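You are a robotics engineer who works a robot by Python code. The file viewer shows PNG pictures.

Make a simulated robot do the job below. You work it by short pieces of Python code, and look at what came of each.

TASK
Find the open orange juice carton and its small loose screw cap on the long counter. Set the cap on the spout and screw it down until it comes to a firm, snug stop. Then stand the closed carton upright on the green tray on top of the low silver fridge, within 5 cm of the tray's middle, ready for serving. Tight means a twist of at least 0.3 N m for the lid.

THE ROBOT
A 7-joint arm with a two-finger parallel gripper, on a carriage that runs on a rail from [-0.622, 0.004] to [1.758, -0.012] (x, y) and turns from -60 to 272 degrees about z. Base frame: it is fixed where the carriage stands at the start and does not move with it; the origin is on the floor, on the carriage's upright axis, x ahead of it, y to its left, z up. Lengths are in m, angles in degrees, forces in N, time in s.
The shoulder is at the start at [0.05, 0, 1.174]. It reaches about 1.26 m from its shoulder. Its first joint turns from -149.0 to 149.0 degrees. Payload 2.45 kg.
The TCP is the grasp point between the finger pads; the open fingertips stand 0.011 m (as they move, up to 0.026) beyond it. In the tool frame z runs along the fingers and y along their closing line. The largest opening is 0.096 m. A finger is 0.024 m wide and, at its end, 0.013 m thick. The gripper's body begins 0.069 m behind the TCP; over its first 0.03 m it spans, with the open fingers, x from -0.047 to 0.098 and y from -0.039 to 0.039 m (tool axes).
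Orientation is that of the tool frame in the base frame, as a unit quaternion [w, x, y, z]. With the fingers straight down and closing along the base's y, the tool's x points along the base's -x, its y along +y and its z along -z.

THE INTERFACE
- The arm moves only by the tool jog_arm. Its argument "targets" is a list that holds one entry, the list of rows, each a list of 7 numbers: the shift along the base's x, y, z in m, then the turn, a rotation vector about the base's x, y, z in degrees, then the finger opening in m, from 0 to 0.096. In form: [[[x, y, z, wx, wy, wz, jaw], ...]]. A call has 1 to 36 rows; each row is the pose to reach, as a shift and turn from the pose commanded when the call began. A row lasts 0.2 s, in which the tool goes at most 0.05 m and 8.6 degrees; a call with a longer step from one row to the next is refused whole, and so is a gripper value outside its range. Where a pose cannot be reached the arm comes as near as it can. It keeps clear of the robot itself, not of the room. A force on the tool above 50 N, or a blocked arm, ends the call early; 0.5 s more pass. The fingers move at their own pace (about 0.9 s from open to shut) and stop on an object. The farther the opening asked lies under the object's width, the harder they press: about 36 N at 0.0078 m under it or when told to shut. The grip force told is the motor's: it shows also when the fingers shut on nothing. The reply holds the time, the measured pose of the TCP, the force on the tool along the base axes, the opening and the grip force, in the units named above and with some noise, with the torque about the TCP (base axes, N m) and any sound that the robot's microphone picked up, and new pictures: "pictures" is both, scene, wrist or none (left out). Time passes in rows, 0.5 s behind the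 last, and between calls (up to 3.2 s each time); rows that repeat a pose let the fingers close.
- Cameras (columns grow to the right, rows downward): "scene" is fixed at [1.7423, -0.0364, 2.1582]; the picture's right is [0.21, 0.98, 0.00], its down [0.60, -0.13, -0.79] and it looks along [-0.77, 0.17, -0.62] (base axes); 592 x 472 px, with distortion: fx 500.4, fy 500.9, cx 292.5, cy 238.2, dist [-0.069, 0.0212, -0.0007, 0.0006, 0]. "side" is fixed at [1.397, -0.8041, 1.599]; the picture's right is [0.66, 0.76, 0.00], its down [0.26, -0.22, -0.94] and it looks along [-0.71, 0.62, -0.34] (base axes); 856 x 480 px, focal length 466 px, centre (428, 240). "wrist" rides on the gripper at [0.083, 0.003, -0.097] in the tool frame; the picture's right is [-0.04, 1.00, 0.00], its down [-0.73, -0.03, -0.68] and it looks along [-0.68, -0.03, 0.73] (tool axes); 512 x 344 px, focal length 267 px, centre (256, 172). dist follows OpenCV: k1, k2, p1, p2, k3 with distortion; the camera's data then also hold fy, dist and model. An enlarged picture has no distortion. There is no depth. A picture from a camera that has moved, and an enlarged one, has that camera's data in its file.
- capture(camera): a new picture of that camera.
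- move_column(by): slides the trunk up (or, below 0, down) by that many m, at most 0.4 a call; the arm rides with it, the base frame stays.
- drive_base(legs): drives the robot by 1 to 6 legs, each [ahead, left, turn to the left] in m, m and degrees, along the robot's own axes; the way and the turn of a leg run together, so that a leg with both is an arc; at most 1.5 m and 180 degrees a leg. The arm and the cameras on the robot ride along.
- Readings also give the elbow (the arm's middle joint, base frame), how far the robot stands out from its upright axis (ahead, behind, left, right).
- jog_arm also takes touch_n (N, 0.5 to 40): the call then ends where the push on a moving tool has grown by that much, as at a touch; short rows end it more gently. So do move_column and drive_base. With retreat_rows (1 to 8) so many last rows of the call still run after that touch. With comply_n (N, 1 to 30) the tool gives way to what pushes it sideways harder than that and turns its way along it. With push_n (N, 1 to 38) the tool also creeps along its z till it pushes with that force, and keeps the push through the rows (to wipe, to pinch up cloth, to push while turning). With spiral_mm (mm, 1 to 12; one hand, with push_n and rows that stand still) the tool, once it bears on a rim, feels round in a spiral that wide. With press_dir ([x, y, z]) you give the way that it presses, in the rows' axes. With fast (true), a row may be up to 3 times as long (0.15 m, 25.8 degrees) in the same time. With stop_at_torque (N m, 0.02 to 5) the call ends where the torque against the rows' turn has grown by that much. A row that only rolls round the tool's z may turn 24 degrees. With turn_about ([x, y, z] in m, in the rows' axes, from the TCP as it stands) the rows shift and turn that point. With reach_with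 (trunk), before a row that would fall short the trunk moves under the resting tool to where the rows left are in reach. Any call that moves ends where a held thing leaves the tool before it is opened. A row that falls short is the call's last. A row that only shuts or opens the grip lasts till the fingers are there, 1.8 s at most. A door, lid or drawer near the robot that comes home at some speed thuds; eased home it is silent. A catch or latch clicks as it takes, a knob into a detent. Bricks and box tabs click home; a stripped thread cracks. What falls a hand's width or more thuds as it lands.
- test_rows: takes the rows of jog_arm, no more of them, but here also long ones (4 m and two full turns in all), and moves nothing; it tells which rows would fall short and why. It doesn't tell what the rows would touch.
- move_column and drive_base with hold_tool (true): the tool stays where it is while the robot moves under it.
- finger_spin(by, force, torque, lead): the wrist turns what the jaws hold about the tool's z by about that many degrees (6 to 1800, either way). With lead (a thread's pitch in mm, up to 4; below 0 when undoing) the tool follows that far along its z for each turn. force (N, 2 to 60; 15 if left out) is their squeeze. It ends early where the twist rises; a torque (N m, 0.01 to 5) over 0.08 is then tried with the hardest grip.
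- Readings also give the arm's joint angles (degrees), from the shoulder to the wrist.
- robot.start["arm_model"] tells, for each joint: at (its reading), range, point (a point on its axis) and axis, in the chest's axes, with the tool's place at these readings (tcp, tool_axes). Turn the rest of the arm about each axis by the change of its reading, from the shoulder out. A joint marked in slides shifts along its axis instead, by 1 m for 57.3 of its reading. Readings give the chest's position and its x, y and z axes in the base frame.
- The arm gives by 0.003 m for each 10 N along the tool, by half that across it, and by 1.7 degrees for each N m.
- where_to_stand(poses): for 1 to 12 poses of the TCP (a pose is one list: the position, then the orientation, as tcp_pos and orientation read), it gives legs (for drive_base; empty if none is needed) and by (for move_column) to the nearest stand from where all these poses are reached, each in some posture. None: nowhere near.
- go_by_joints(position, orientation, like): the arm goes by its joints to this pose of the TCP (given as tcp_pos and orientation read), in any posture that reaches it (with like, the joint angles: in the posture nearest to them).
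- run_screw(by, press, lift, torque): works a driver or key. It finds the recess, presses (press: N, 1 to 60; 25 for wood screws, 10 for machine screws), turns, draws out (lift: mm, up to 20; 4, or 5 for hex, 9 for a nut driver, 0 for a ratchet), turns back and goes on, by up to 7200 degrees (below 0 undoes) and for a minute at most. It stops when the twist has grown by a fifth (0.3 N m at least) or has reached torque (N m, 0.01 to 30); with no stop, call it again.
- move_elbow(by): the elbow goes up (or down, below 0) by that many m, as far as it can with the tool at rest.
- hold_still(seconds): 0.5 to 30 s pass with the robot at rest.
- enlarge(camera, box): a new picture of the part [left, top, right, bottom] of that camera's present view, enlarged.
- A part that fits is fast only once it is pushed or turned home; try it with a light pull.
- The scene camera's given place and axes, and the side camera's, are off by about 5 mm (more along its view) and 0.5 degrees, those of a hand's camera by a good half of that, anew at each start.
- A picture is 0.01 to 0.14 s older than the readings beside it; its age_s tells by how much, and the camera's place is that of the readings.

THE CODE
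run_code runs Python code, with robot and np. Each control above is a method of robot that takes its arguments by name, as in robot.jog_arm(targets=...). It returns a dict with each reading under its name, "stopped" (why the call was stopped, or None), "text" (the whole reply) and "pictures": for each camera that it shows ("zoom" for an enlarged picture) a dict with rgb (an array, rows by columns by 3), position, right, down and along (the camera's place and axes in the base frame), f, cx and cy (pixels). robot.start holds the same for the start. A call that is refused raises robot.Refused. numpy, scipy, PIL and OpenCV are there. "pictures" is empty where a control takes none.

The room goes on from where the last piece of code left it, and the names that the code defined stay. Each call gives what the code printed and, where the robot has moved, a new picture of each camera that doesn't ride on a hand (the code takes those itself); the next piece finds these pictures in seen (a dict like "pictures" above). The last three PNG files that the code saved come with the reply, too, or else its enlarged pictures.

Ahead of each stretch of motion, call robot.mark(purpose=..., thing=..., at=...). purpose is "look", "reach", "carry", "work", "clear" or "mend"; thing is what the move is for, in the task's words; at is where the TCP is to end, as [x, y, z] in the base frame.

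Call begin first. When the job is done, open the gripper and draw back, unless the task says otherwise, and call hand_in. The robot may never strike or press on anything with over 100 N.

Request:
begin()

```text
The code runs in /workdir/runs/start0.
time: 0.0
tcp_pos: [0.9329, -0.101, 1.2794]
orientation: [-0.001, 0.0, 1.0, 0.0]
force: [0.5, 0.0, 0.2]
torque: [0.01, 0.01, 0.01]
finger_gap: 0.0959
finger_force: 0.0
joint angles: [6.5, 109.9, 13.9, 13.9, 0.0, -109.9, -6.5]
elbow: [0.8393, -0.0907, 1.4629]
trunk travel left (down, up): [-0.679, 0.031]
robot x, y, heading: [0.0024, 0.0021, 0.2]
stands out: [1.969, 0.833, 0.261, 0.218]
chest position: [-0.0004, -0.0004, 1.174]
chest axes: [[1.0, 0.0, 0.0], [0.0, 1.0, 0.0], [0.0, 0.0, 1.0]]
at 0 s; pictures: scene, side
```

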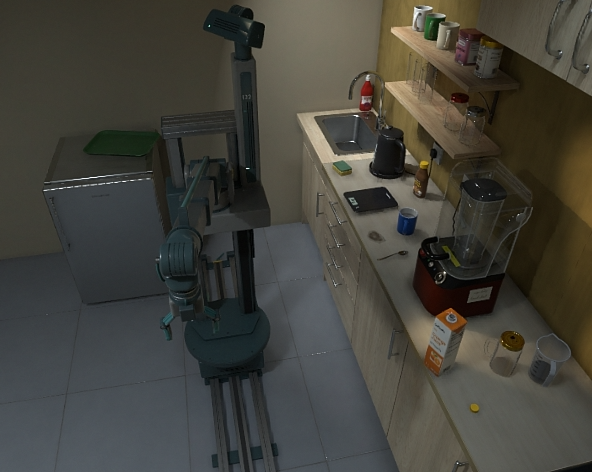

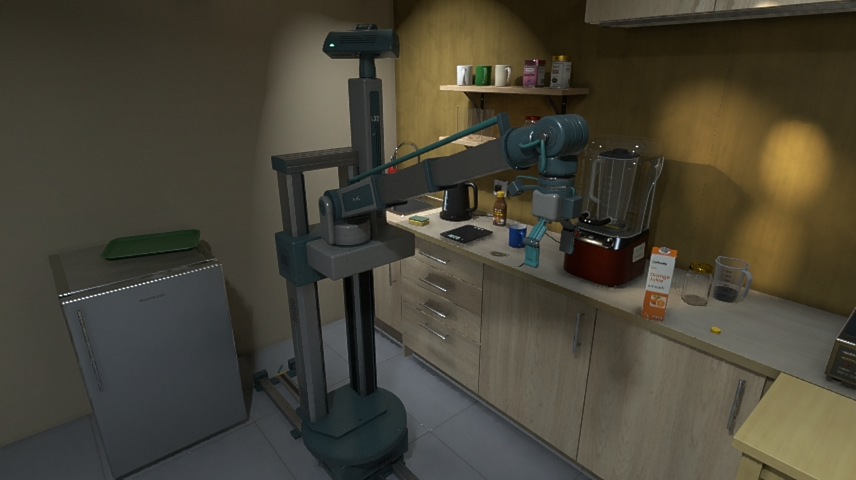

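```python
import json
from PIL import Image
print({k:v for k,v in robot.start.items() if k not in('pictures','text')})
for c,p in robot.start['pictures'].items():
    print(c,{k:v for k,v in p.items() if k!='rgb'})
def sv(p,name):
    Image.fromarray(p['rgb']).save(name)
z1=robot.enlarge(camera='scene',box=[405,295,505,425])['pictures']['zoom']; sv(z1,'a.png')
z2=robot.enlarge(camera='side',box=[625,235,745,345])['pictures']['zoom']; sv(z2,'b.png')
w=robot.capture(camera='wrist')['pictures']['wrist']; sv(w,'c.png')
for p in (z1,z2,w): print(p['rgb'].shape,{k:v for k,v in p.items() if k!='rgb'})
```

```text
{'stopped': None, 'time': 0.0, 'tcp_pos': [0.9329, -0.101, 1.2794], 'orientation': [-0.001, 0.0, 1.0, 0.0], 'force': [0.5, 0.0, 0.2], 'torque': [0.01, 0.01, 0.01], 'finger_gap': 0.0959, 'finger_force': 0.0, 'joint angles': [6.5, 109.9, 13.9, 13.9, 0.0, -109.9, -6.5], 'elbow': [0.8393, -0.0907, 1.4629], 'trunk travel left (down, up)': [-0.679, 0.031], 'robot x, y, heading': [0.0024, 0.0021, 0.2], 'stands out': [1.969, 0.833, 0.261, 0.218], 'chest position': [-0.0004, -0.0004, 1.174], 'chest axes': [[1.0, 0.0, 0.0], [0.0, 1.0, 0.0], [0.0, 0.0, 1.0]], 'arm_model': {'at': [6.46, 109.93, 13.88, 13.88, 0.0, -109.94, -6.45], 'range': [[-147.0, 147.0], [38.0, 138.0], [0.0, 17.0], [0.0, 17.0], [-164.0, 164.0], [-115.0, 115.0], [-172.0, 172.0]], 'point': [[0.05, 0.0, -0.13], [0.05, 0.0, 0.0], [0.5939, -0.0615, 0.1985], [0.8389, -0.0892, 0.2879], [0.8389, -0.0892, 0.2879], [0.9323, -0.0998, 0.322], [0.9323, -0.0998, 0.257]], 'axis': [[0.0, 0.0, -1.0], [-0.1124, -0.9937, 0.0], [0.9341, -0.1057, 0.3409], [0.9341, -0.1057, 0.3409], [0.9341, -0.1057, 0.3409], [-0.1124, -0.9937, 0.0], [0.0, 0.0, -1.0]], 'slides': [False, False, True, True, False, False, False], 'tcp': [0.9323, -0.0998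, 0.1054], 'tool_axes': [[-1.0, 0.0, 0.0], [0.0, 1.0, 0.0], [0.0, 0.0, -1.0]]}}
scene {'position': array([ 1.7423, -0.0364,  2.1582]), 'right': array([0.2117, 0.9773, 0.    ]), 'down': array([ 0.6025, -0.1305, -0.7873]), 'along': array([-0.7695,  0.1667, -0.6165]), 'f': 500.4, 'cx': 292.5, 'cy': 238.2, 'fy': 500.9, 'dist': array([-0.069 ,  0.0212, -0.0007,  0.0006,  0.    ]), 'model': 'radial', 'age_s': 0.025}
wrist {'position': array([ 0.8496, -0.0967,  1.3777]), 'right': array([ 3.950e-02,  9.992e-01, -1.000e-04]), 'down': array([ 0.7348, -0.029 ,  0.6777]), 'along': array([ 0.6771, -0.0268, -0.7354]), 'f': 267.2, 'cx': 256.0, 'cy': 172.0, 'age_s': 0.025}
side {'position': array([ 1.397 , -0.8041,  1.599 ]), 'right': array([0.6557, 0.755 , 0.    ]), 'down': array([ 0.2576, -0.2237, -0.94  ]), 'along': array([-0.7097,  0.6164, -0.3411]), 'f': 465.8, 'cx': 428.0, 'cy': 240.0, 'age_s': 0.028}
(476, 592, 3) {'position': array([ 1.7423, -0.0364,  2.1582]), 'right': array([0.2117, 0.9773, 0.    ]), 'down': array([ 0.6025, -0.1305, -0.7873]), 'along': array([-0.7695,  0.1667, -0.6165]), 'f': 1782.2, 'cx': -291.4, 'cy': -203.0, 'age_s': 0.025}
(480, 856, 3) {'position': array([ 1.397 , -0.8041,  1.599 ]), 'right': array([0.6557, 0.755 , 0.    ]), 'down': array([ 0.2576, -0.2237, -0.94  ]), 'along': array([-0.7097,  0.6164, -0.3411]), 'f': 2032.7, 'cx': -693.5, 'cy': 21.8, 'age_s': 0.028}
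(344, 512, 3) {'position': array([ 0.8496, -0.0967,  1.3777]), 'right': array([ 3.950e-02,  9.992e-01, -1.000e-04]), 'down': array([ 0.7348, -0.029 ,  0.6777]), 'along': array([ 0.6771, -0.0268, -0.7354]), 'f': 267.2, 'cx': 256.0, 'cy': 172.0, 'age_s': 0.025}
at 0 s; pictures: a.png, b.png, c.png
```

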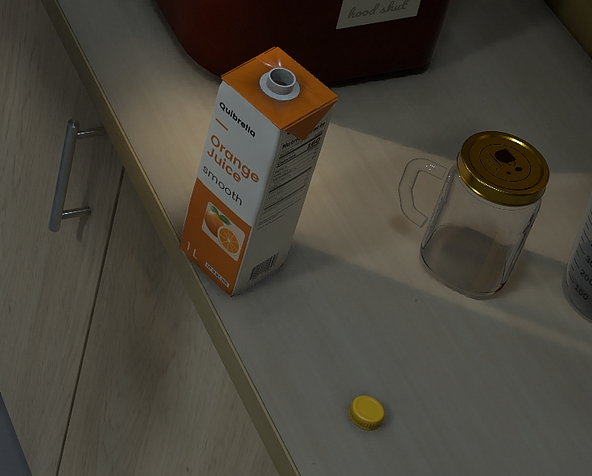

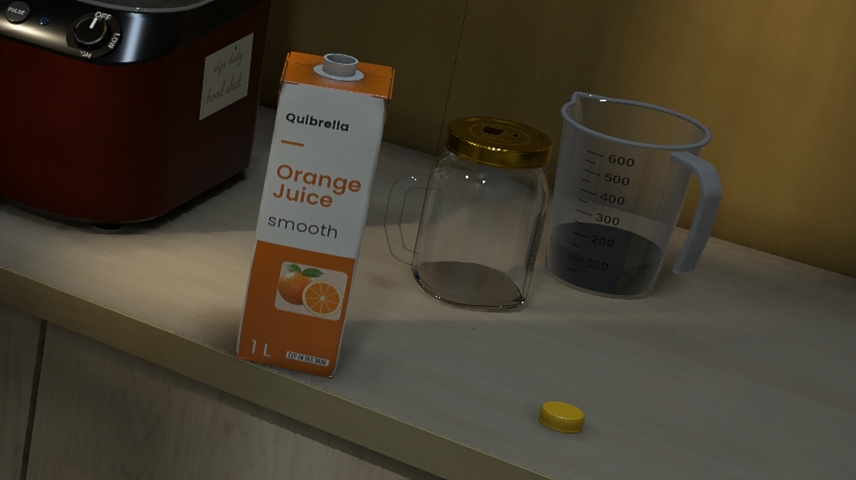

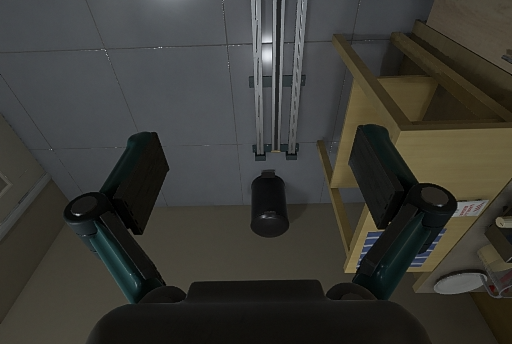

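```python
def zoom(cam,box,name=None):
    p=robot.enlarge(camera=cam,box=box)['pictures']['zoom']
    if name: sv(p,name)
    return p
zs1=zoom('scene',[425,300,480,344],'a.png')
zs2=zoom('side',[635,238,692,270],'b.png')
zs3=zoom('scene',[35,115,185,205],'c.png')
for p in (zs1,zs2,zs3): print(p['f'],p['cx'],p['cy'])
```

```text
5237.5 -1394.1 -647.4
6987.5 -3104.5 30.0
1906.6 1002.9 540.7
at 0 s; pictures: a.png, b.png, c.png
```

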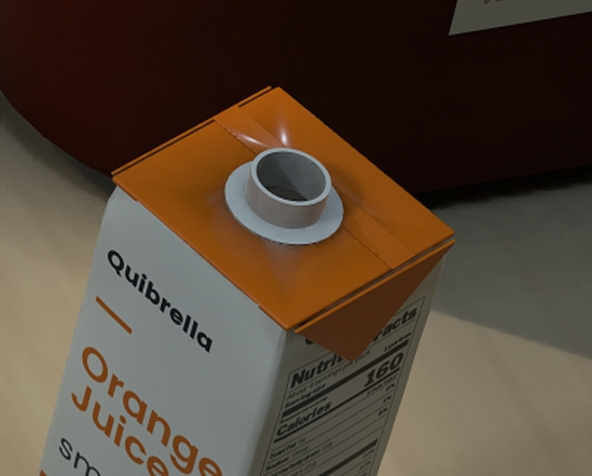

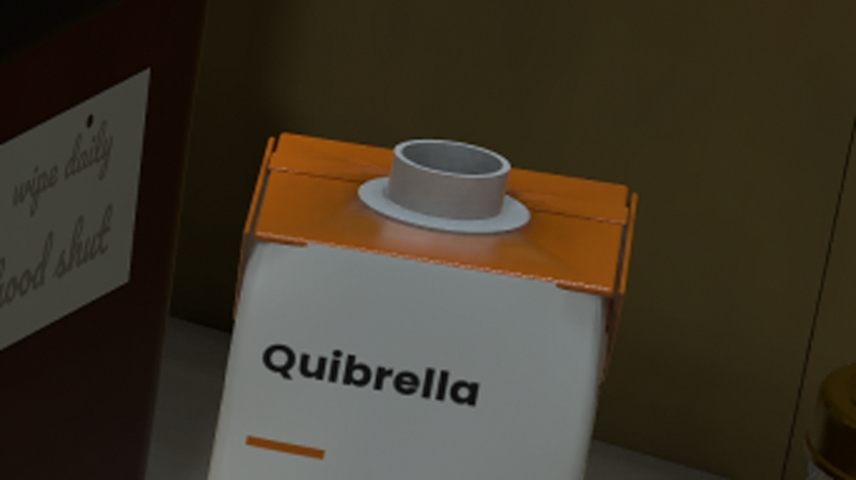

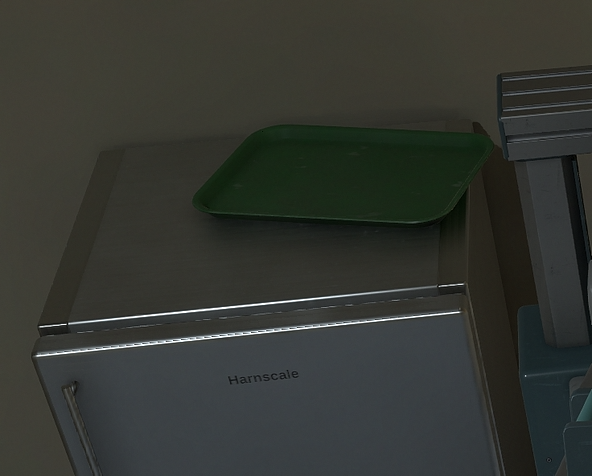

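```python
zc1=zoom('scene',[450,388,500,428],'a.png')
zc2=zoom('side',[687,314,744,346],'b.png')
zt2=zoom('side',[40,210,240,310],'c.png')
for p in (zc1,zc2,zt2): print(p['f'],p['cx'],p['cy'])
```

```text
5661.2 -1803.8 -1715.7
6987.5 -3884.5 -1110.0
1993.8 1660.6 154.4
at 0 s; pictures: a.png, b.png, c.png
```

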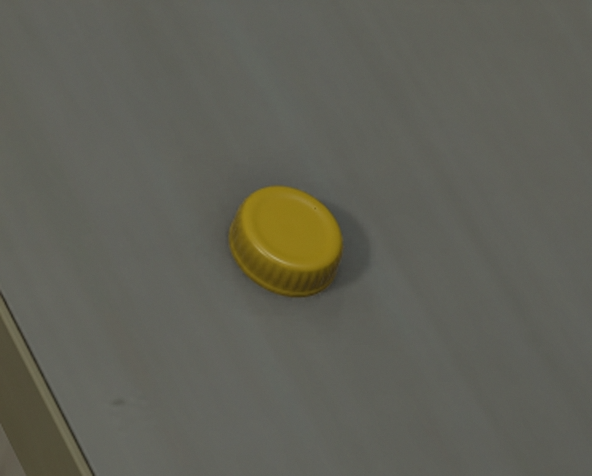

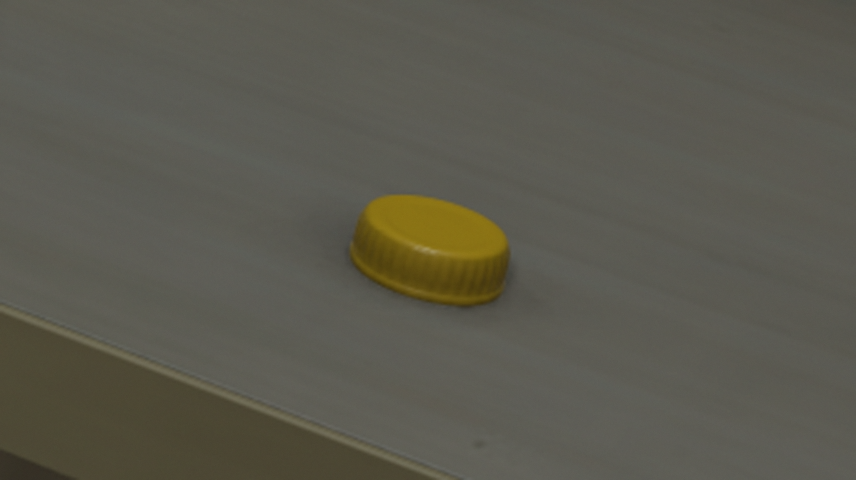

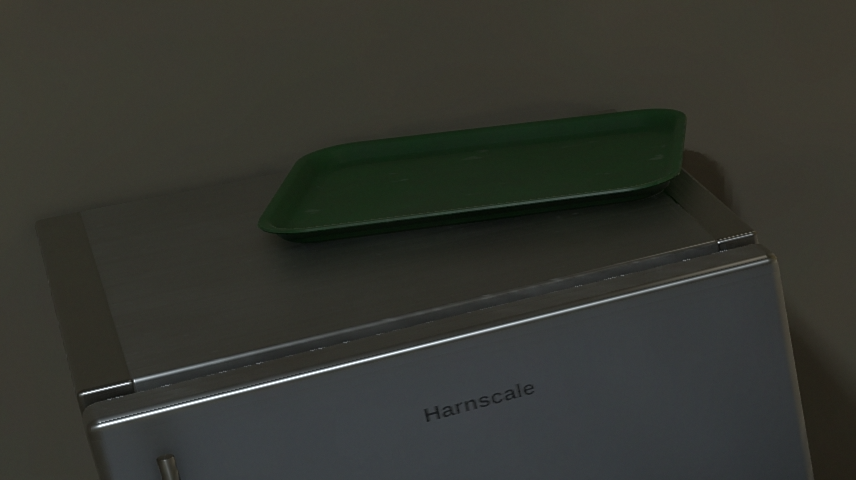

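```python
import cv2
np.set_printoptions(precision=4,suppress=True,linewidth=150)
def ray(p,u,v):
    if 'dist' in p:
        K=np.array([[p['f'],0,p['cx']],[0,p.get('fy',p['f']),p['cy']],[0,0,1]])
        x,y=cv2.undistortPoints(np.array([[[u,v]]],float),K,np.array(p['dist']))[0,0]
    else: x,y=(u-p['cx'])/p['f'],(v-p['cy'])/p['f']
    d=np.array(p['along'])+x*np.array(p['right'])+y*np.array(p['down'])
    return np.array(p['position']),d/np.linalg.norm(d)
def tri(*obs):
    A=np.zeros((3,3));b=np.zeros(3);R=[ray(*o) for o in obs]
    for o,d in R:
        M=np.eye(3)-np.outer(d,d);A+=M;b+=M@o
    X=np.linalg.solve(A,b)
    return X,[round(float(np.linalg.norm(np.cross(X-o,d))),4) for o,d in R]
def onz(p,u,v,z):
    o,d=ray(p,u,v);return o+d*(z-o[2])/d[2]
def proj(p,X):
    D=np.atleast_2d(X)-np.array(p['position'])
    x=D@p['right']/(D@p['along']);y=D@p['down']/(D@p['along'])
    if 'dist' in p:
        k1,k2,p1,p2,k3=p['dist'];r2=x*x+y*y;s=1+k1*r2+k2*r2*r2
        x,y=x*s+2*p1*x*y+p2*(r2+2*x*x),y*s+p1*(r2+2*y*y)+2*p2*x*y
    return np.c_[p['cx']+p['f']*x,p['cy']+p.get('fy',p['f'])*y]
print('cap top',tri((zc1,291,227),(zc2,437,226)))
print('spout top',tri((zs1,291.5,176),(zs2,452,158)))
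print('flange',tri((zs1,284,201),(zs2,444,204)))
for n,a,b in [('FL',(112,178),(249,236)),('FR',(288,331),(613,294)),('BR',(454,236),(630,186)),('BL',(277,86),(282,132))]:
    print(n,tri((zs1,*a),(zs2,*b)))
print('bot FL',tri((z1,180,251),(z2,236,357)))
print('bot FR',tri((z1,231,296),(z2,333,378)))
for n,a,b in [('fridge FL',(39,326),(81,397)),('FR',(464,284),(753,234)),('BL',(101,152),(37,220)),('trFL',(195,207),(262,228)),('trFR',(436,219),(672,181)),('trBR',(490,139),(682,112)),('trBL',(266,127),(312,152))]:
    print(n,tri((zs3,*a),(zt2,*b)))
print('jar lid',tri((z1,504,163),(z2,499,133)))
```

```text
cap top (array([1.0349, 0.6705, 0.8614]), [0.001, 0.001])
spout top (array([0.8614, 0.6329, 1.0826]), [0.0004, 0.0004])
flange (array([0.8614, 0.6328, 1.0725]), [0.0005, 0.0005])
FL (array([0.8407, 0.5914, 1.0697]), [0.0003, 0.0003])
FR (array([0.9037, 0.6134, 1.0704]), [0.0004, 0.0004])
BR (array([0.8824, 0.6733, 1.0719]), [0.0, 0.0])
BL (array([0.8195, 0.6516, 1.0717]), [0.0004, 0.0004])
bot FL (array([0.8436, 0.5918, 0.8494]), [0.0014, 0.0014])
bot FR (array([0.9026, 0.6138, 0.8514]), [0.0013, 0.0013])
fridge FL (array([-0.6276, -0.8203,  0.8313]), [0.0023, 0.0023])
FR (array([-0.6107, -0.2738,  0.838 ]), [0.0008, 0.0008])
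BL (array([-1.1339, -0.8159,  0.8367]), [0.0, 0.0])
trFL (array([-0.8825, -0.6485,  0.8582]), [0.0026, 0.0026])
trFR (array([-0.7512, -0.3074,  0.8647]), [0.0024, 0.0024])
trBR (array([-0.983 , -0.2311,  0.8659]), [0.0042, 0.0042])
trBL (array([-1.1338, -0.5715,  0.8531]), [0.0001, 0.0001])
jar lid (array([0.9114, 0.8317, 0.9857]), [0.0002, 0.0002])
at 0 s; pictures: none, as the robot has not moved
```

```python
za=zoom('scene',[395,145,545,330],'a.png')
zb=zoom('side',[480,100,700,300],'b.png')
zc=zoom('scene',[130,0,300,360],'c.png')
S0=robot.start['pictures']
W0=S0['wrist']
print('table corner',tri((S0['side'],734,438),(W0,401,125)), onz(S0['side'],734,438,0.85),onz(S0['side'],782,374,0.85))
for uv in [(0,113),(52,180),(62,203),(330,203),(336,36),(320,143)]:
    print(uv,onz(W0,*uv,0))
print('mast top',tri((S0['scene'],243,57),(S0['side'],367,78)))
```

```text
table corner (array([1.2193, 0.2421, 0.8309]), [0.0059, 0.0059]) [1.2256 0.2246 0.85  ] [1.2289 0.5748 0.85  ]
(0, 113) [ 1.5922 -1.6188  0.    ]
(52, 180) [ 2.1385 -1.6199  0.    ]
(62, 203) [ 2.3888 -1.6819  0.    ]
(330, 203) [2.4716 0.4205 0.    ]
(336, 36) [1.2512 0.2694 0.    ]
(320, 143) [1.883  0.2706 0.    ]
mast top (array([-0.0506,  0.1702,  1.575 ]), [0.0009, 0.0009])
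at 0 s; pictures: a.png, b.png, c.png
```

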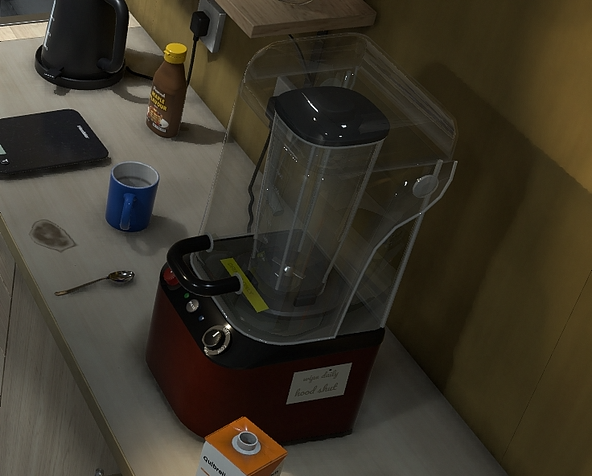

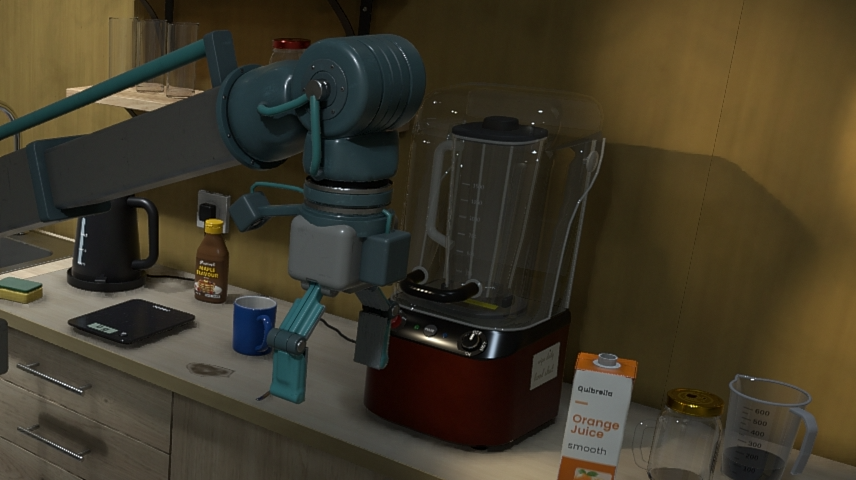

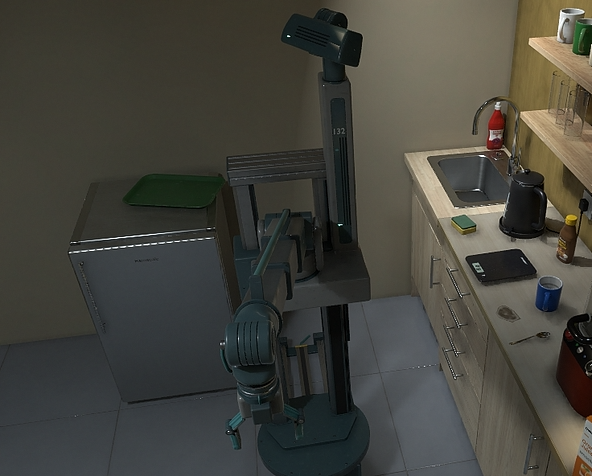

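```python
for n,a,b in [('hinge',(425,186),(592,160)),('magnet',(331,368),(546,351)),('knob',(214,339),(471,343)),('handle',(200,288),(449,295)),('lid',(331,105),(501,122))]:
    print(n,tri((za,*a),(zb,*b)))
print('cabinet corner',tri((S0['scene'],478,27),(S0['side'],585,21)))
g1=zoom('scene',[145,275,225,350],'a.png')
g2=zoom('side',[495,170,605,275],'b.png')
g3=zoom('wrist',[0,0,512,344],'c.png')
T=np.array(robot.start['tcp_pos'])
for p in (g1,g2,g3):
    print(proj(p,np.array([T+[dx,dy,-0.011] for dy in(-0.048,0.048) for dx in (-0.012,0.012)])))
print('counter edge',[onz(z1,*uv,0.85) for uv in [(68,0),(180,235),(297,476)]],[onz(z2,*uv,0.85) for uv in [(0,268),(525,478)]])
```

```text
hinge (array([0.6865, 0.9069, 1.276 ]), [0.0009, 0.0009])
magnet (array([0.6841, 0.8622, 0.982 ]), [0.0004, 0.0004])
knob (array([0.6371, 0.7092, 1.0203]), [0.0008, 0.0008])
handle (array([0.6051, 0.69  , 1.0894]), [0.0022, 0.0022])
lid (array([0.5725, 0.8346, 1.3276]), [0.0009, 0.0009])
cabinet corner (array([0.393 , 0.8048, 1.7639]), [0.0016, 0.0016])
[[208.5637 363.5086]
 [210.1194 412.7398]
 [468.5869 322.1022]
 [474.2631 369.9942]]
[[324.9349 423.6134]
 [374.1992 441.4421]
 [464.4256 366.8481]
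 [513.0884 382.4218]]
[[154.4459 130.5724]
 [167.4568 167.3805]
 [353.4446 123.9012]
 [344.19   162.1224]]
counter edge [array([0.523, 0.61 , 0.85 ]), array([0.8291, 0.5985, 0.85  ]), array([1.0713, 0.5912, 0.85  ])] [array([0.6483, 0.5902, 0.85  ]), array([1.0458, 0.5781, 0.85  ])]
at 0 s; pictures: a.png, b.png, c.png
```

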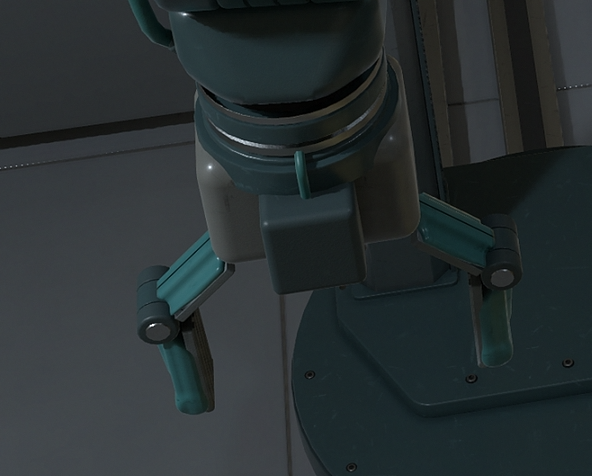

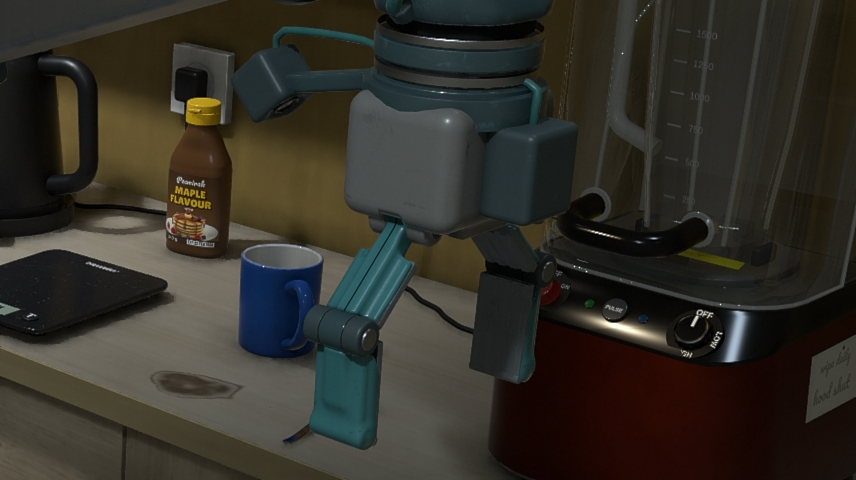

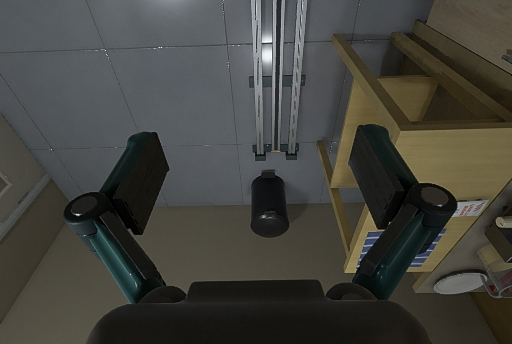

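```python
from scipy.spatial.transform import Rotation as Rot
def Rdown(xdir):
    a=np.radians(xdir);x=np.array([np.cos(a),np.sin(a),0]);z=np.array([0,0,-1.]);return np.c_[x,np.cross(z,x),z]
def quat(R):
    q=Rot.from_matrix(R).as_quat();return [float(q[3]),*map(float,q[:3])]
def Rof(r):
    w,x,y,z=r['orientation'];return Rot.from_quat([x,y,z,w]).as_matrix()
print(robot.where_to_stand(poses=[[1.035,0.67,0.876]+quat(Rdown(50)),[0.861,0.633,1.11]+quat(Rdown(65))])['text'])
print(robot.where_to_stand(poses=[[-0.94,-0.44,1.05]+quat(Rdown(200))])['text'])
print(robot.where_to_stand(poses=[[-1.4,-0.1,1.05]+quat(Rdown(200))])['text'])
print('wall',onz(z2,855,272,0.85),onz(z2,720,238,0.85),onz(S0['scene'],591,375,0.85),'oven',onz(S0['side'],826,375,0.85))
print('cup',tri((S0['scene'],553,348),(S0['side'],733,263)))
```

```text
legs: [[0.6066, -0.0041, 0.0]]
by: 0.0
legs: [[-0.4434, 0.003, 0.0], [0.0, 0.0, -30.0]]
by: 0.0
legs: None
by: None
wall [1.1043 1.1045 0.85  ] [1.0126 1.0937 0.85  ] [1.0074 1.1016 0.85  ] oven [1.3057 0.6568 0.85  ]
cup (array([0.9733, 0.9321, 0.9879]), [0.0014, 0.0014])
at 0 s; pictures: scene, side
```

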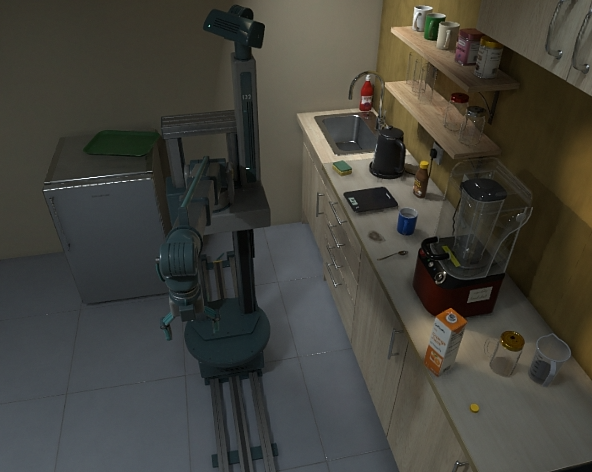

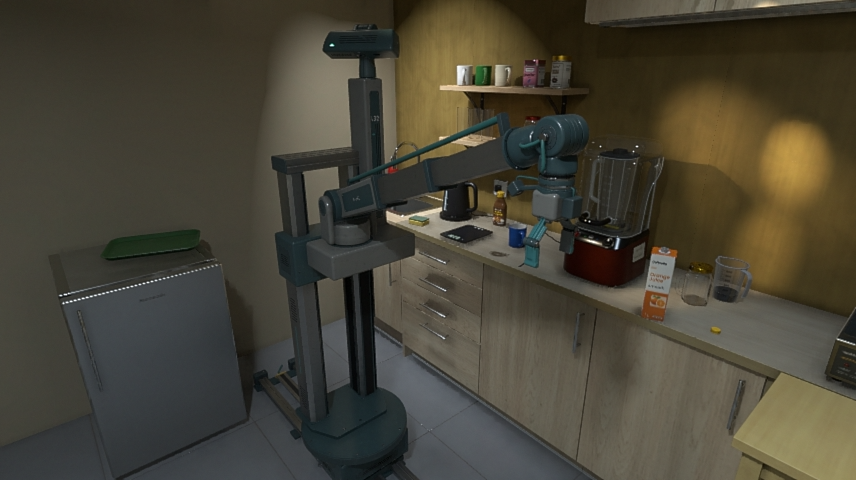

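```python
o1=zoom('side',[740,240,856,400],'a.png')
o2=zoom('wrist',[400,170,512,344],'b.png')
```

```text
at 0 s; pictures: a.png, b.png
```

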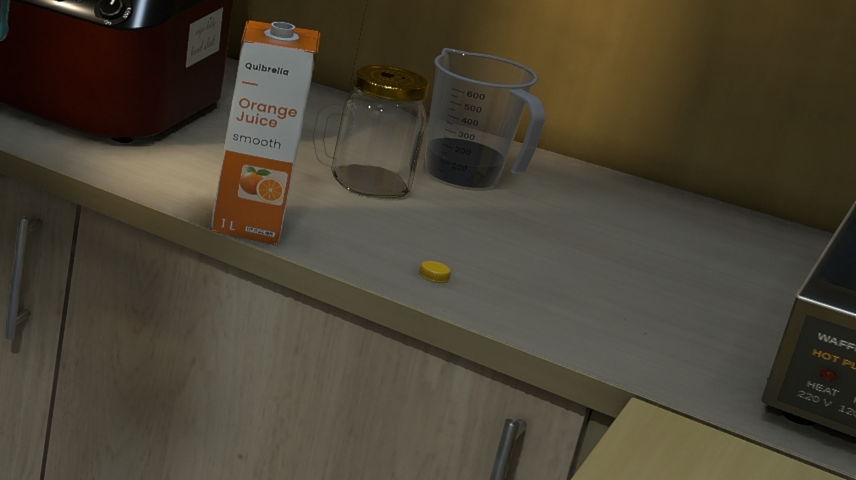

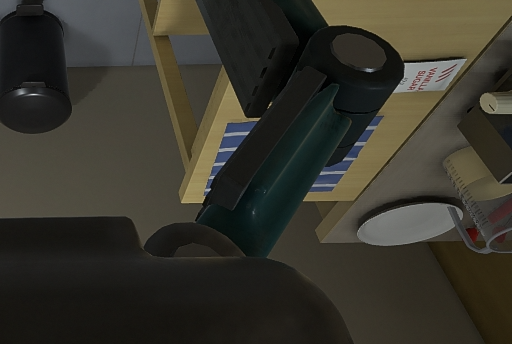

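```python
robot.mark(purpose='reach',thing='screw cap',at=[1.034,0.670,0.877])
r=robot.drive_base(legs=[[0.77,-0.005,77]])
print(r['text'])
w1=robot.capture(camera='wrist')['pictures']['wrist']; sv(w1,'c.png')
```

```text
time: 4.2
tcp_pos: [0.8829, 0.8756, 1.2799]
orientation: [0.0, -0.615, 0.788, 0.001]
force: [-0.2, 0.3, -0.2]
torque: [-0.03, 0.04, 0.0]
finger_gap: 0.0959
finger_force: 0.0
joint angles: [6.4, 109.9, 13.9, 13.9, 0.0, -109.9, -6.5]
elbow: [0.8488, 0.7888, 1.4606]
trunk travel left (down, up): [-0.679, 0.031]
robot x, y, heading: [0.5573, -0.0052, 75.9]
stands out: [0.979, 0.447, 1.383, 1.396]
chest position: [0.5616, -0.0051, 1.1739]
chest axes: [[0.2422, 0.9702, 0.0003], [-0.9702, 0.2422, 0.0], [0.0, -0.0003, 1.0]]
cut short: leg 1
at 4 s; pictures: scene, side, c.png
```

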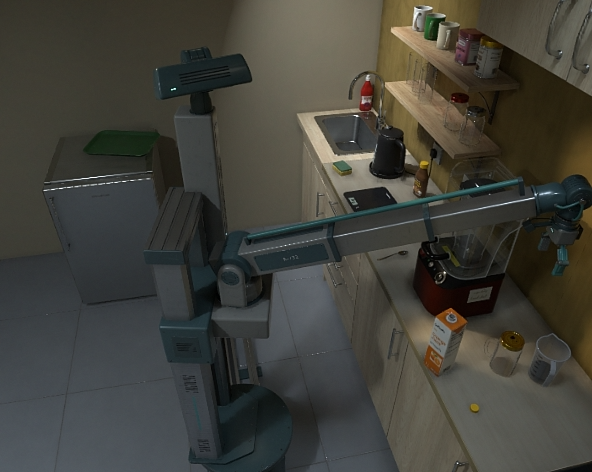

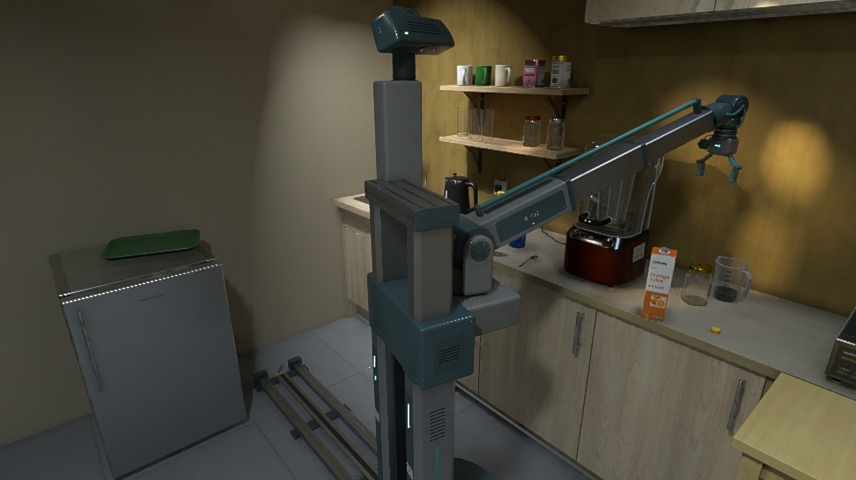

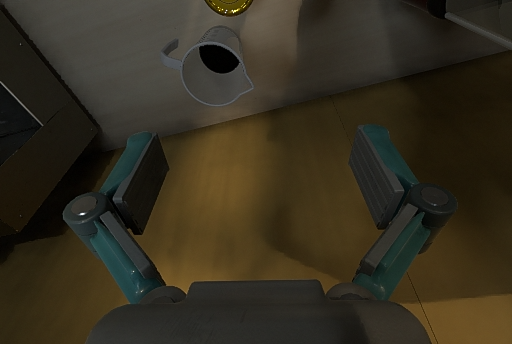

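```python
h=np.radians(76.0);d=np.array([0.18,-0.0012])
r=robot.drive_base(legs=[[d[0]*np.cos(h)+d[1]*np.sin(h),-d[0]*np.sin(h)+d[1]*np.cos(h),0]])
print(r['text'])
def xdir(r):
    R=Rof(r);return np.degrees(np.arctan2(R[1,0],R[0,0]))%360
print(xdir(r))
```

```text
time: 6.2
tcp_pos: [1.0622, 0.8757, 1.2799]
orientation: [0.0, -0.615, 0.788, 0.001]
force: [0.4, 0.3, 0.3]
torque: [0.01, 0.0, 0.02]
finger_gap: 0.0959
finger_force: 0.0
joint angles: [6.5, 109.9, 13.9, 13.9, 0.0, -109.9, -6.5]
elbow: [1.0303, 0.7886, 1.4606]
trunk travel left (down, up): [-0.679, 0.031]
robot x, y, heading: [0.7445, -0.0045, 75.9]
stands out: [0.979, 0.49, 1.557, 1.221]
chest position: [0.741, -0.0053, 1.1747]
chest axes: [[0.2425, 0.9702, 0.0002], [-0.9702, 0.2425, -0.0002], [-0.0002, -0.0002, 1.0]]
255.9409477038544
at 6 s; pictures: scene, side
```

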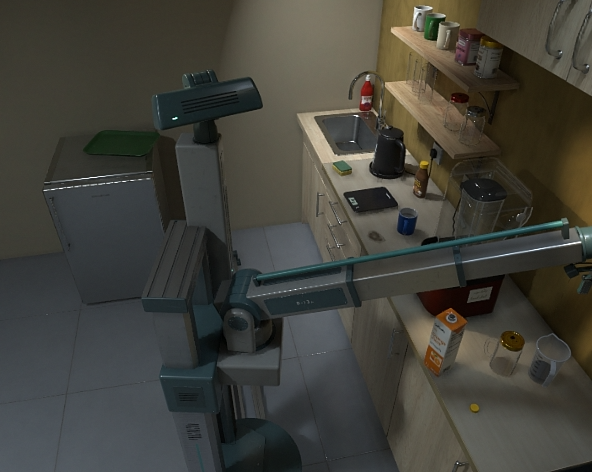

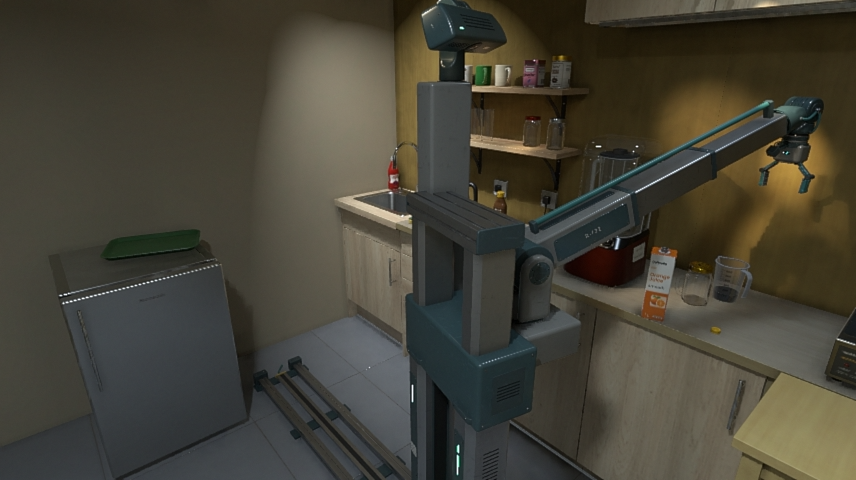

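```python
cmd={'p':np.array(r['tcp_pos']),'a':xdir(r),'j':0.096}
def rows_to(p=None,a=None,j=None,n=None,vmax=0.04,wmax=8.3,ease=True):
    p=cmd['p'] if p is None else np.array(p,float);a=cmd['a'] if a is None else a;j=cmd['j'] if j is None else j
    dp=p-cmd['p'];da=a-cmd['a']
    def prof(n):
        w=np.ones(n)
        if ease and n>=4: w[0]=0.5;w[-1]=0.35;w[-2]=0.75
        return w/w.sum()
    if n is None:
        n=1
        while np.linalg.norm(dp)*prof(n).max()>vmax or abs(da)*prof(n).max()>wmax: n+=1
    s=np.cumsum(prof(n))
    return [[*map(float,dp*t),0.,0.,float(da*t),float(np.clip(cmd['j']+(j-cmd['j'])*t,0,0.096))] for t in s],(p,a,j)
def go(p=None,a=None,j=None,n=None,vmax=0.04,wmax=8.3,ease=True,**kw):
    rows,(p,a,j)=rows_to(p,a,j,n,vmax,wmax,ease)
    r=robot.jog_arm(targets=[rows],**kw)
    cmd.update(p=p,a=a,j=j)
    if r['stopped']: sync(r)
    return r
def sync(r):
    cmd['p']=np.array(r['tcp_pos']);cmd['a']=cmd['a']+((xdir(r)-cmd['a']+180)%360-180)
def brief(r):
    print('\n'.join(l for l in r['text'].split('\n') if not l.startswith(('elbow','trunk','stands','chest','robot x'))), '\nxdir',round(xdir(r),1))
rows,_=rows_to([1.033,0.670,0.912],405,0.044)
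print(len(rows),robot.test_rows(targets=[rows])['text'])
```

```text
20 every row is in reach
at 6 s; pictures: scene, side
```

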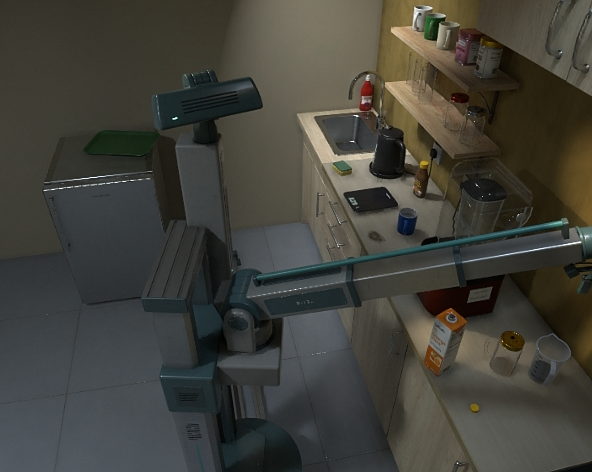

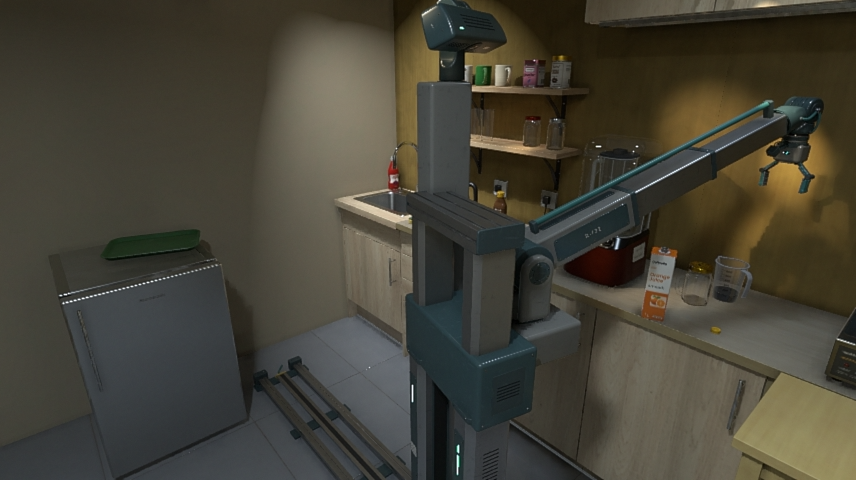

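```python
r=go([1.033,0.670,0.912],405,0.044,pictures='wrist')
brief(r)
r_pre=r
w2=zoom('wrist',[156,40,356,180],'a.png')
h1=zoom('scene',[440,360,520,430],'b.png')
h2=zoom('side',[676,295,764,345],'c.png')
```

```text
time: 10.6
tcp_pos: [1.0357, 0.6693, 0.9129]
orientation: [-0.002, 0.924, 0.383, 0.0]
force: [-0.2, -0.9, 0.9]
torque: [-0.04, 0.01, 0.0]
finger_gap: 0.0443
finger_force: 0.0
joint angles: [10.3, 86.2, 6.5, 6.5, 0.2, -86.1, -159.3]
joints allow a turn about the tool's z of: [330.0, -10.0] 
xdir 45.0
at 11 s; pictures: scene, side, a.png, b.png, c.png
```

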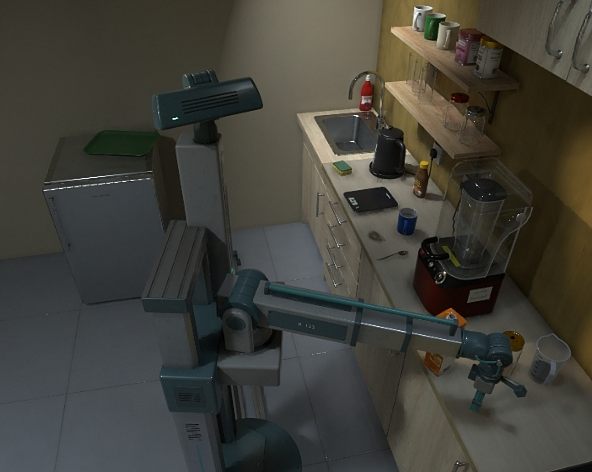

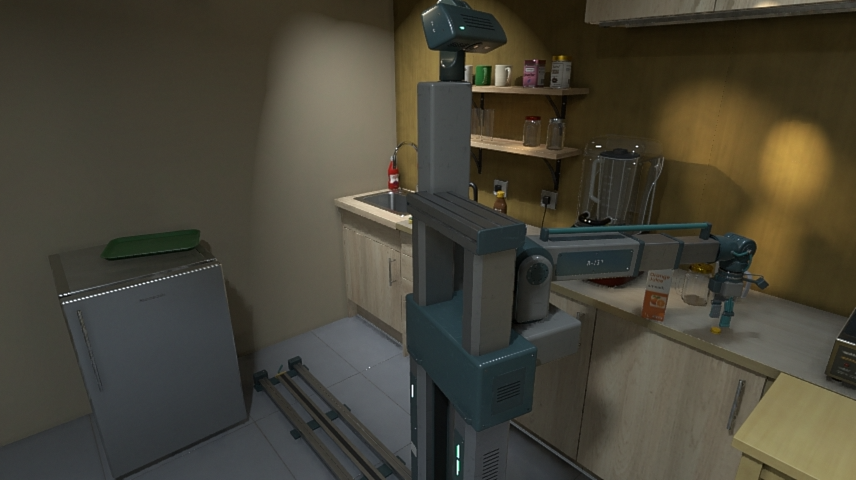

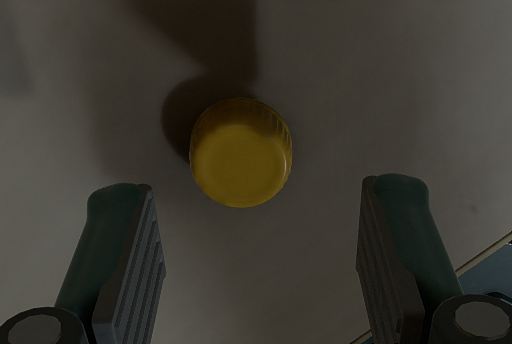

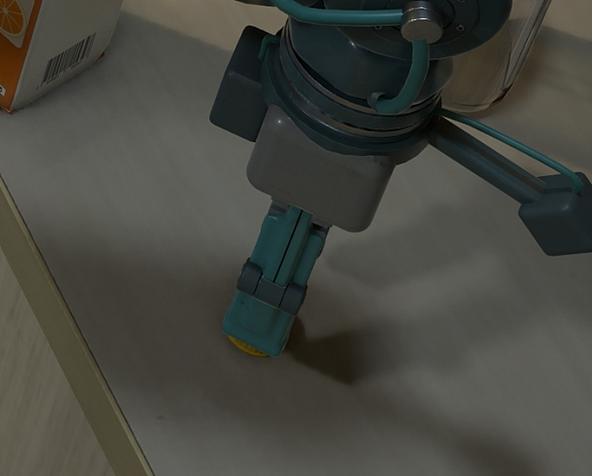

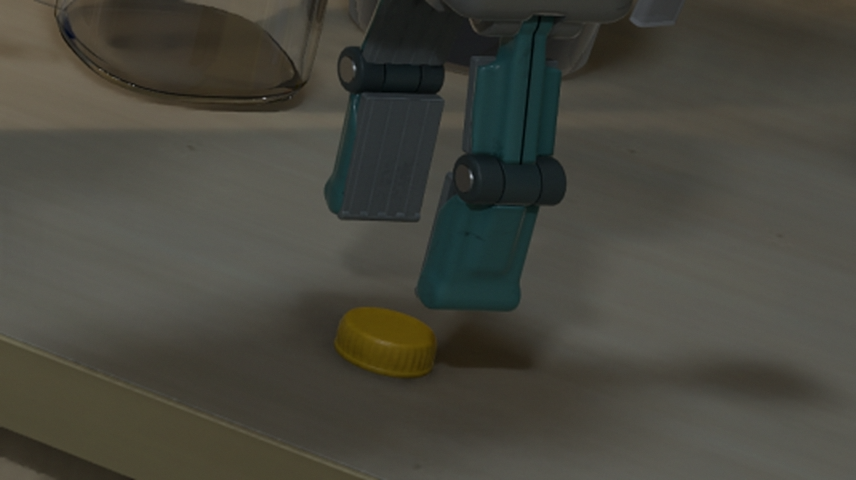

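```python
def bright(p,g=0.6,s=1):
    im=(255*(p['rgb']/255.)**g).astype(np.uint8)
    return cv2.resize(im,None,fx=s,fy=s,interpolation=cv2.INTER_CUBIC) if s!=1 else im.copy()
def draw(im,p,X,s=1,col=(255,0,0),rad=1):
    for u,v in proj(p,X): cv2.circle(im,(int(round((u+0.5)*s-0.5)),int(round((v+0.5)*s-0.5))),rad,col,-1)
def circ(c,R,n=36):
    t=np.linspace(0,2*np.pi,n,endpoint=False);return np.array(c)+np.c_[R*np.cos(t),R*np.sin(t),0*t]
c=robot.capture(camera='wrist');print(c['text'])
for i in range(4): print(robot.capture(camera='wrist')['pictures']['wrist']['position'])
T=np.array(r['tcp_pos']);R=Rof(r)
print(R.T@(w2['position']-T))
def pads(T,R,gap,zt): return np.array([T+R@[dx,dy,z] for z in (zt,zt-0.0375) for dy in(-gap/2,gap/2) for dx in (-0.011,0.011)])
w3=zoom('wrist',[186,70,326,190])
for p,nm,s in((w3,'a.png',2),(h2,'b.png',1)):
    im=bright(p,0.6,s);draw(im,p,pads(T,R,0.0443,0.023),s,rad=2)
    draw(im,p,circ([1.0349,0.6705,0.8614],0.0135),s,(0,255,0));draw(im,p,circ([1.0349,0.6705,0.8505],0.014),s,(0,0,255))
    Image.fromarray(im).save(nm)
    print(proj(p,pads(T,R,0.0443,0.023))*s)
```

```text
taken
[1.0971 0.7261 1.0093]
[1.0971 0.7261 1.0093]
[1.0971 0.7261 1.0093]
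[1.0971 0.7261 1.0093]
[ 0.0837  0.0029 -0.0963]
[[300.129  476.9867]
 [266.8473 285.6793]
 [746.5283 462.1758]
 [761.8024 267.4745]
 [253.5482 765.2388]
 [205.6293 565.1763]
 [798.7689 750.0763]
 [825.0713 545.6116]]
[[337.129  211.0307]
 [408.6867 213.3257]
 [408.3192 282.2659]
 [482.0949 284.7043]
 [361.6757 106.5268]
 [433.9125 108.7353]
 [434.2767 175.2757]
 [508.7744 177.6238]]
at 11 s; pictures: a.png, b.png
```

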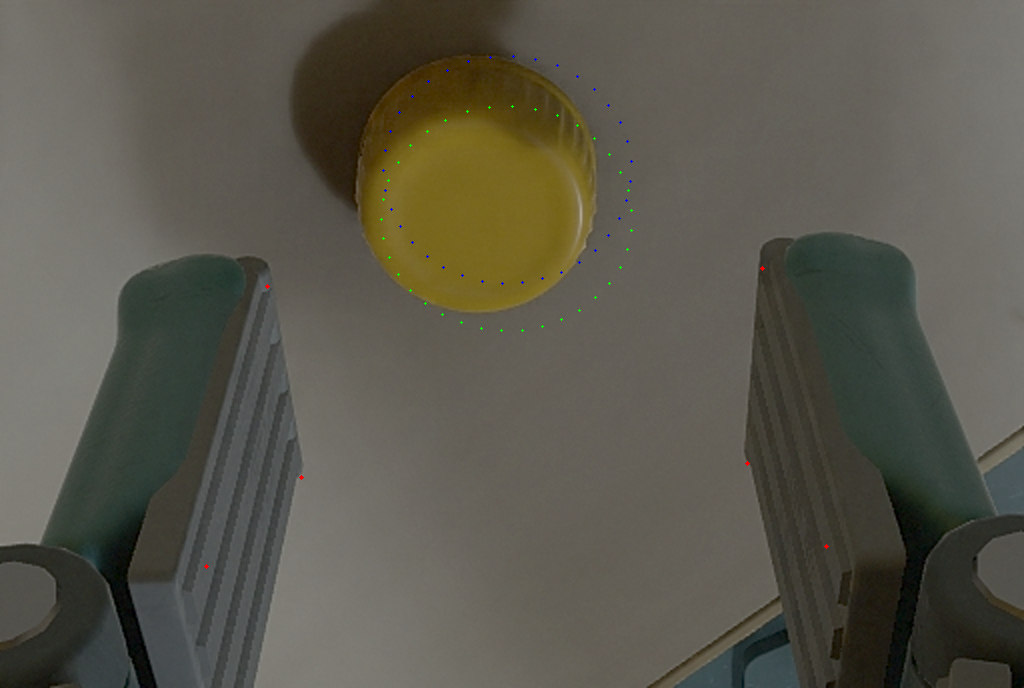

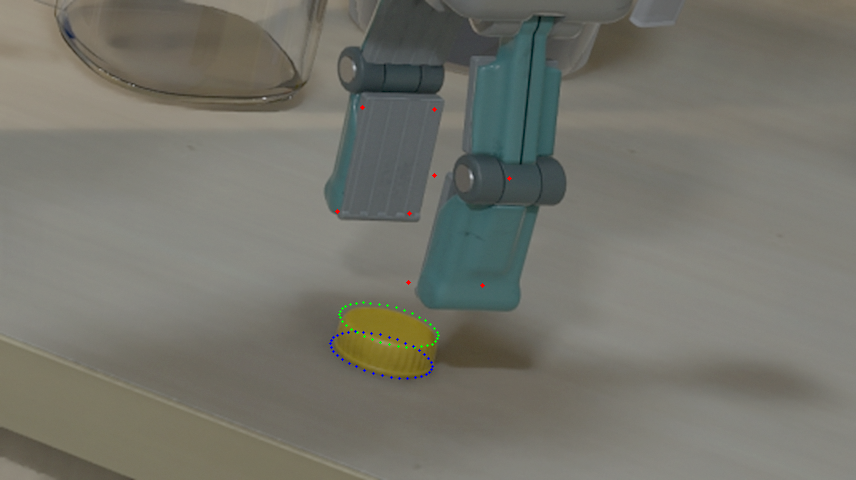

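```python
r=go(cmd['p']+[-0.0034,0.0036,-0.035],n=5)
brief(r)
w4=zoom('wrist',[186,80,326,200]);Image.fromarray(bright(w4,0.6,2)).save('a.png')
h1=zoom('scene',[450,388,500,428]);Image.fromarray(bright(h1,0.6,1)).save('b.png')
h2=zoom('side',[687,314,744,346]);Image.fromarray(bright(h2,0.6,1)).save('c.png')
```

```text
time: 11.9
tcp_pos: [1.0316, 0.6729, 0.8765]
orientation: [-0.002, 0.924, 0.382, -0.001]
force: [-0.3, 0.6, 0.1]
torque: [0.02, 0.01, 0.02]
finger_gap: 0.0443
finger_force: 0.0
joint angles: [9.8, 83.3, 6.7, 6.7, 0.1, -83.2, -158.8]
joints allow a turn about the tool's z of: [330.0, -10.0] 
xdir 44.9
at 12 s; pictures: scene, side, a.png, b.png, c.png
```

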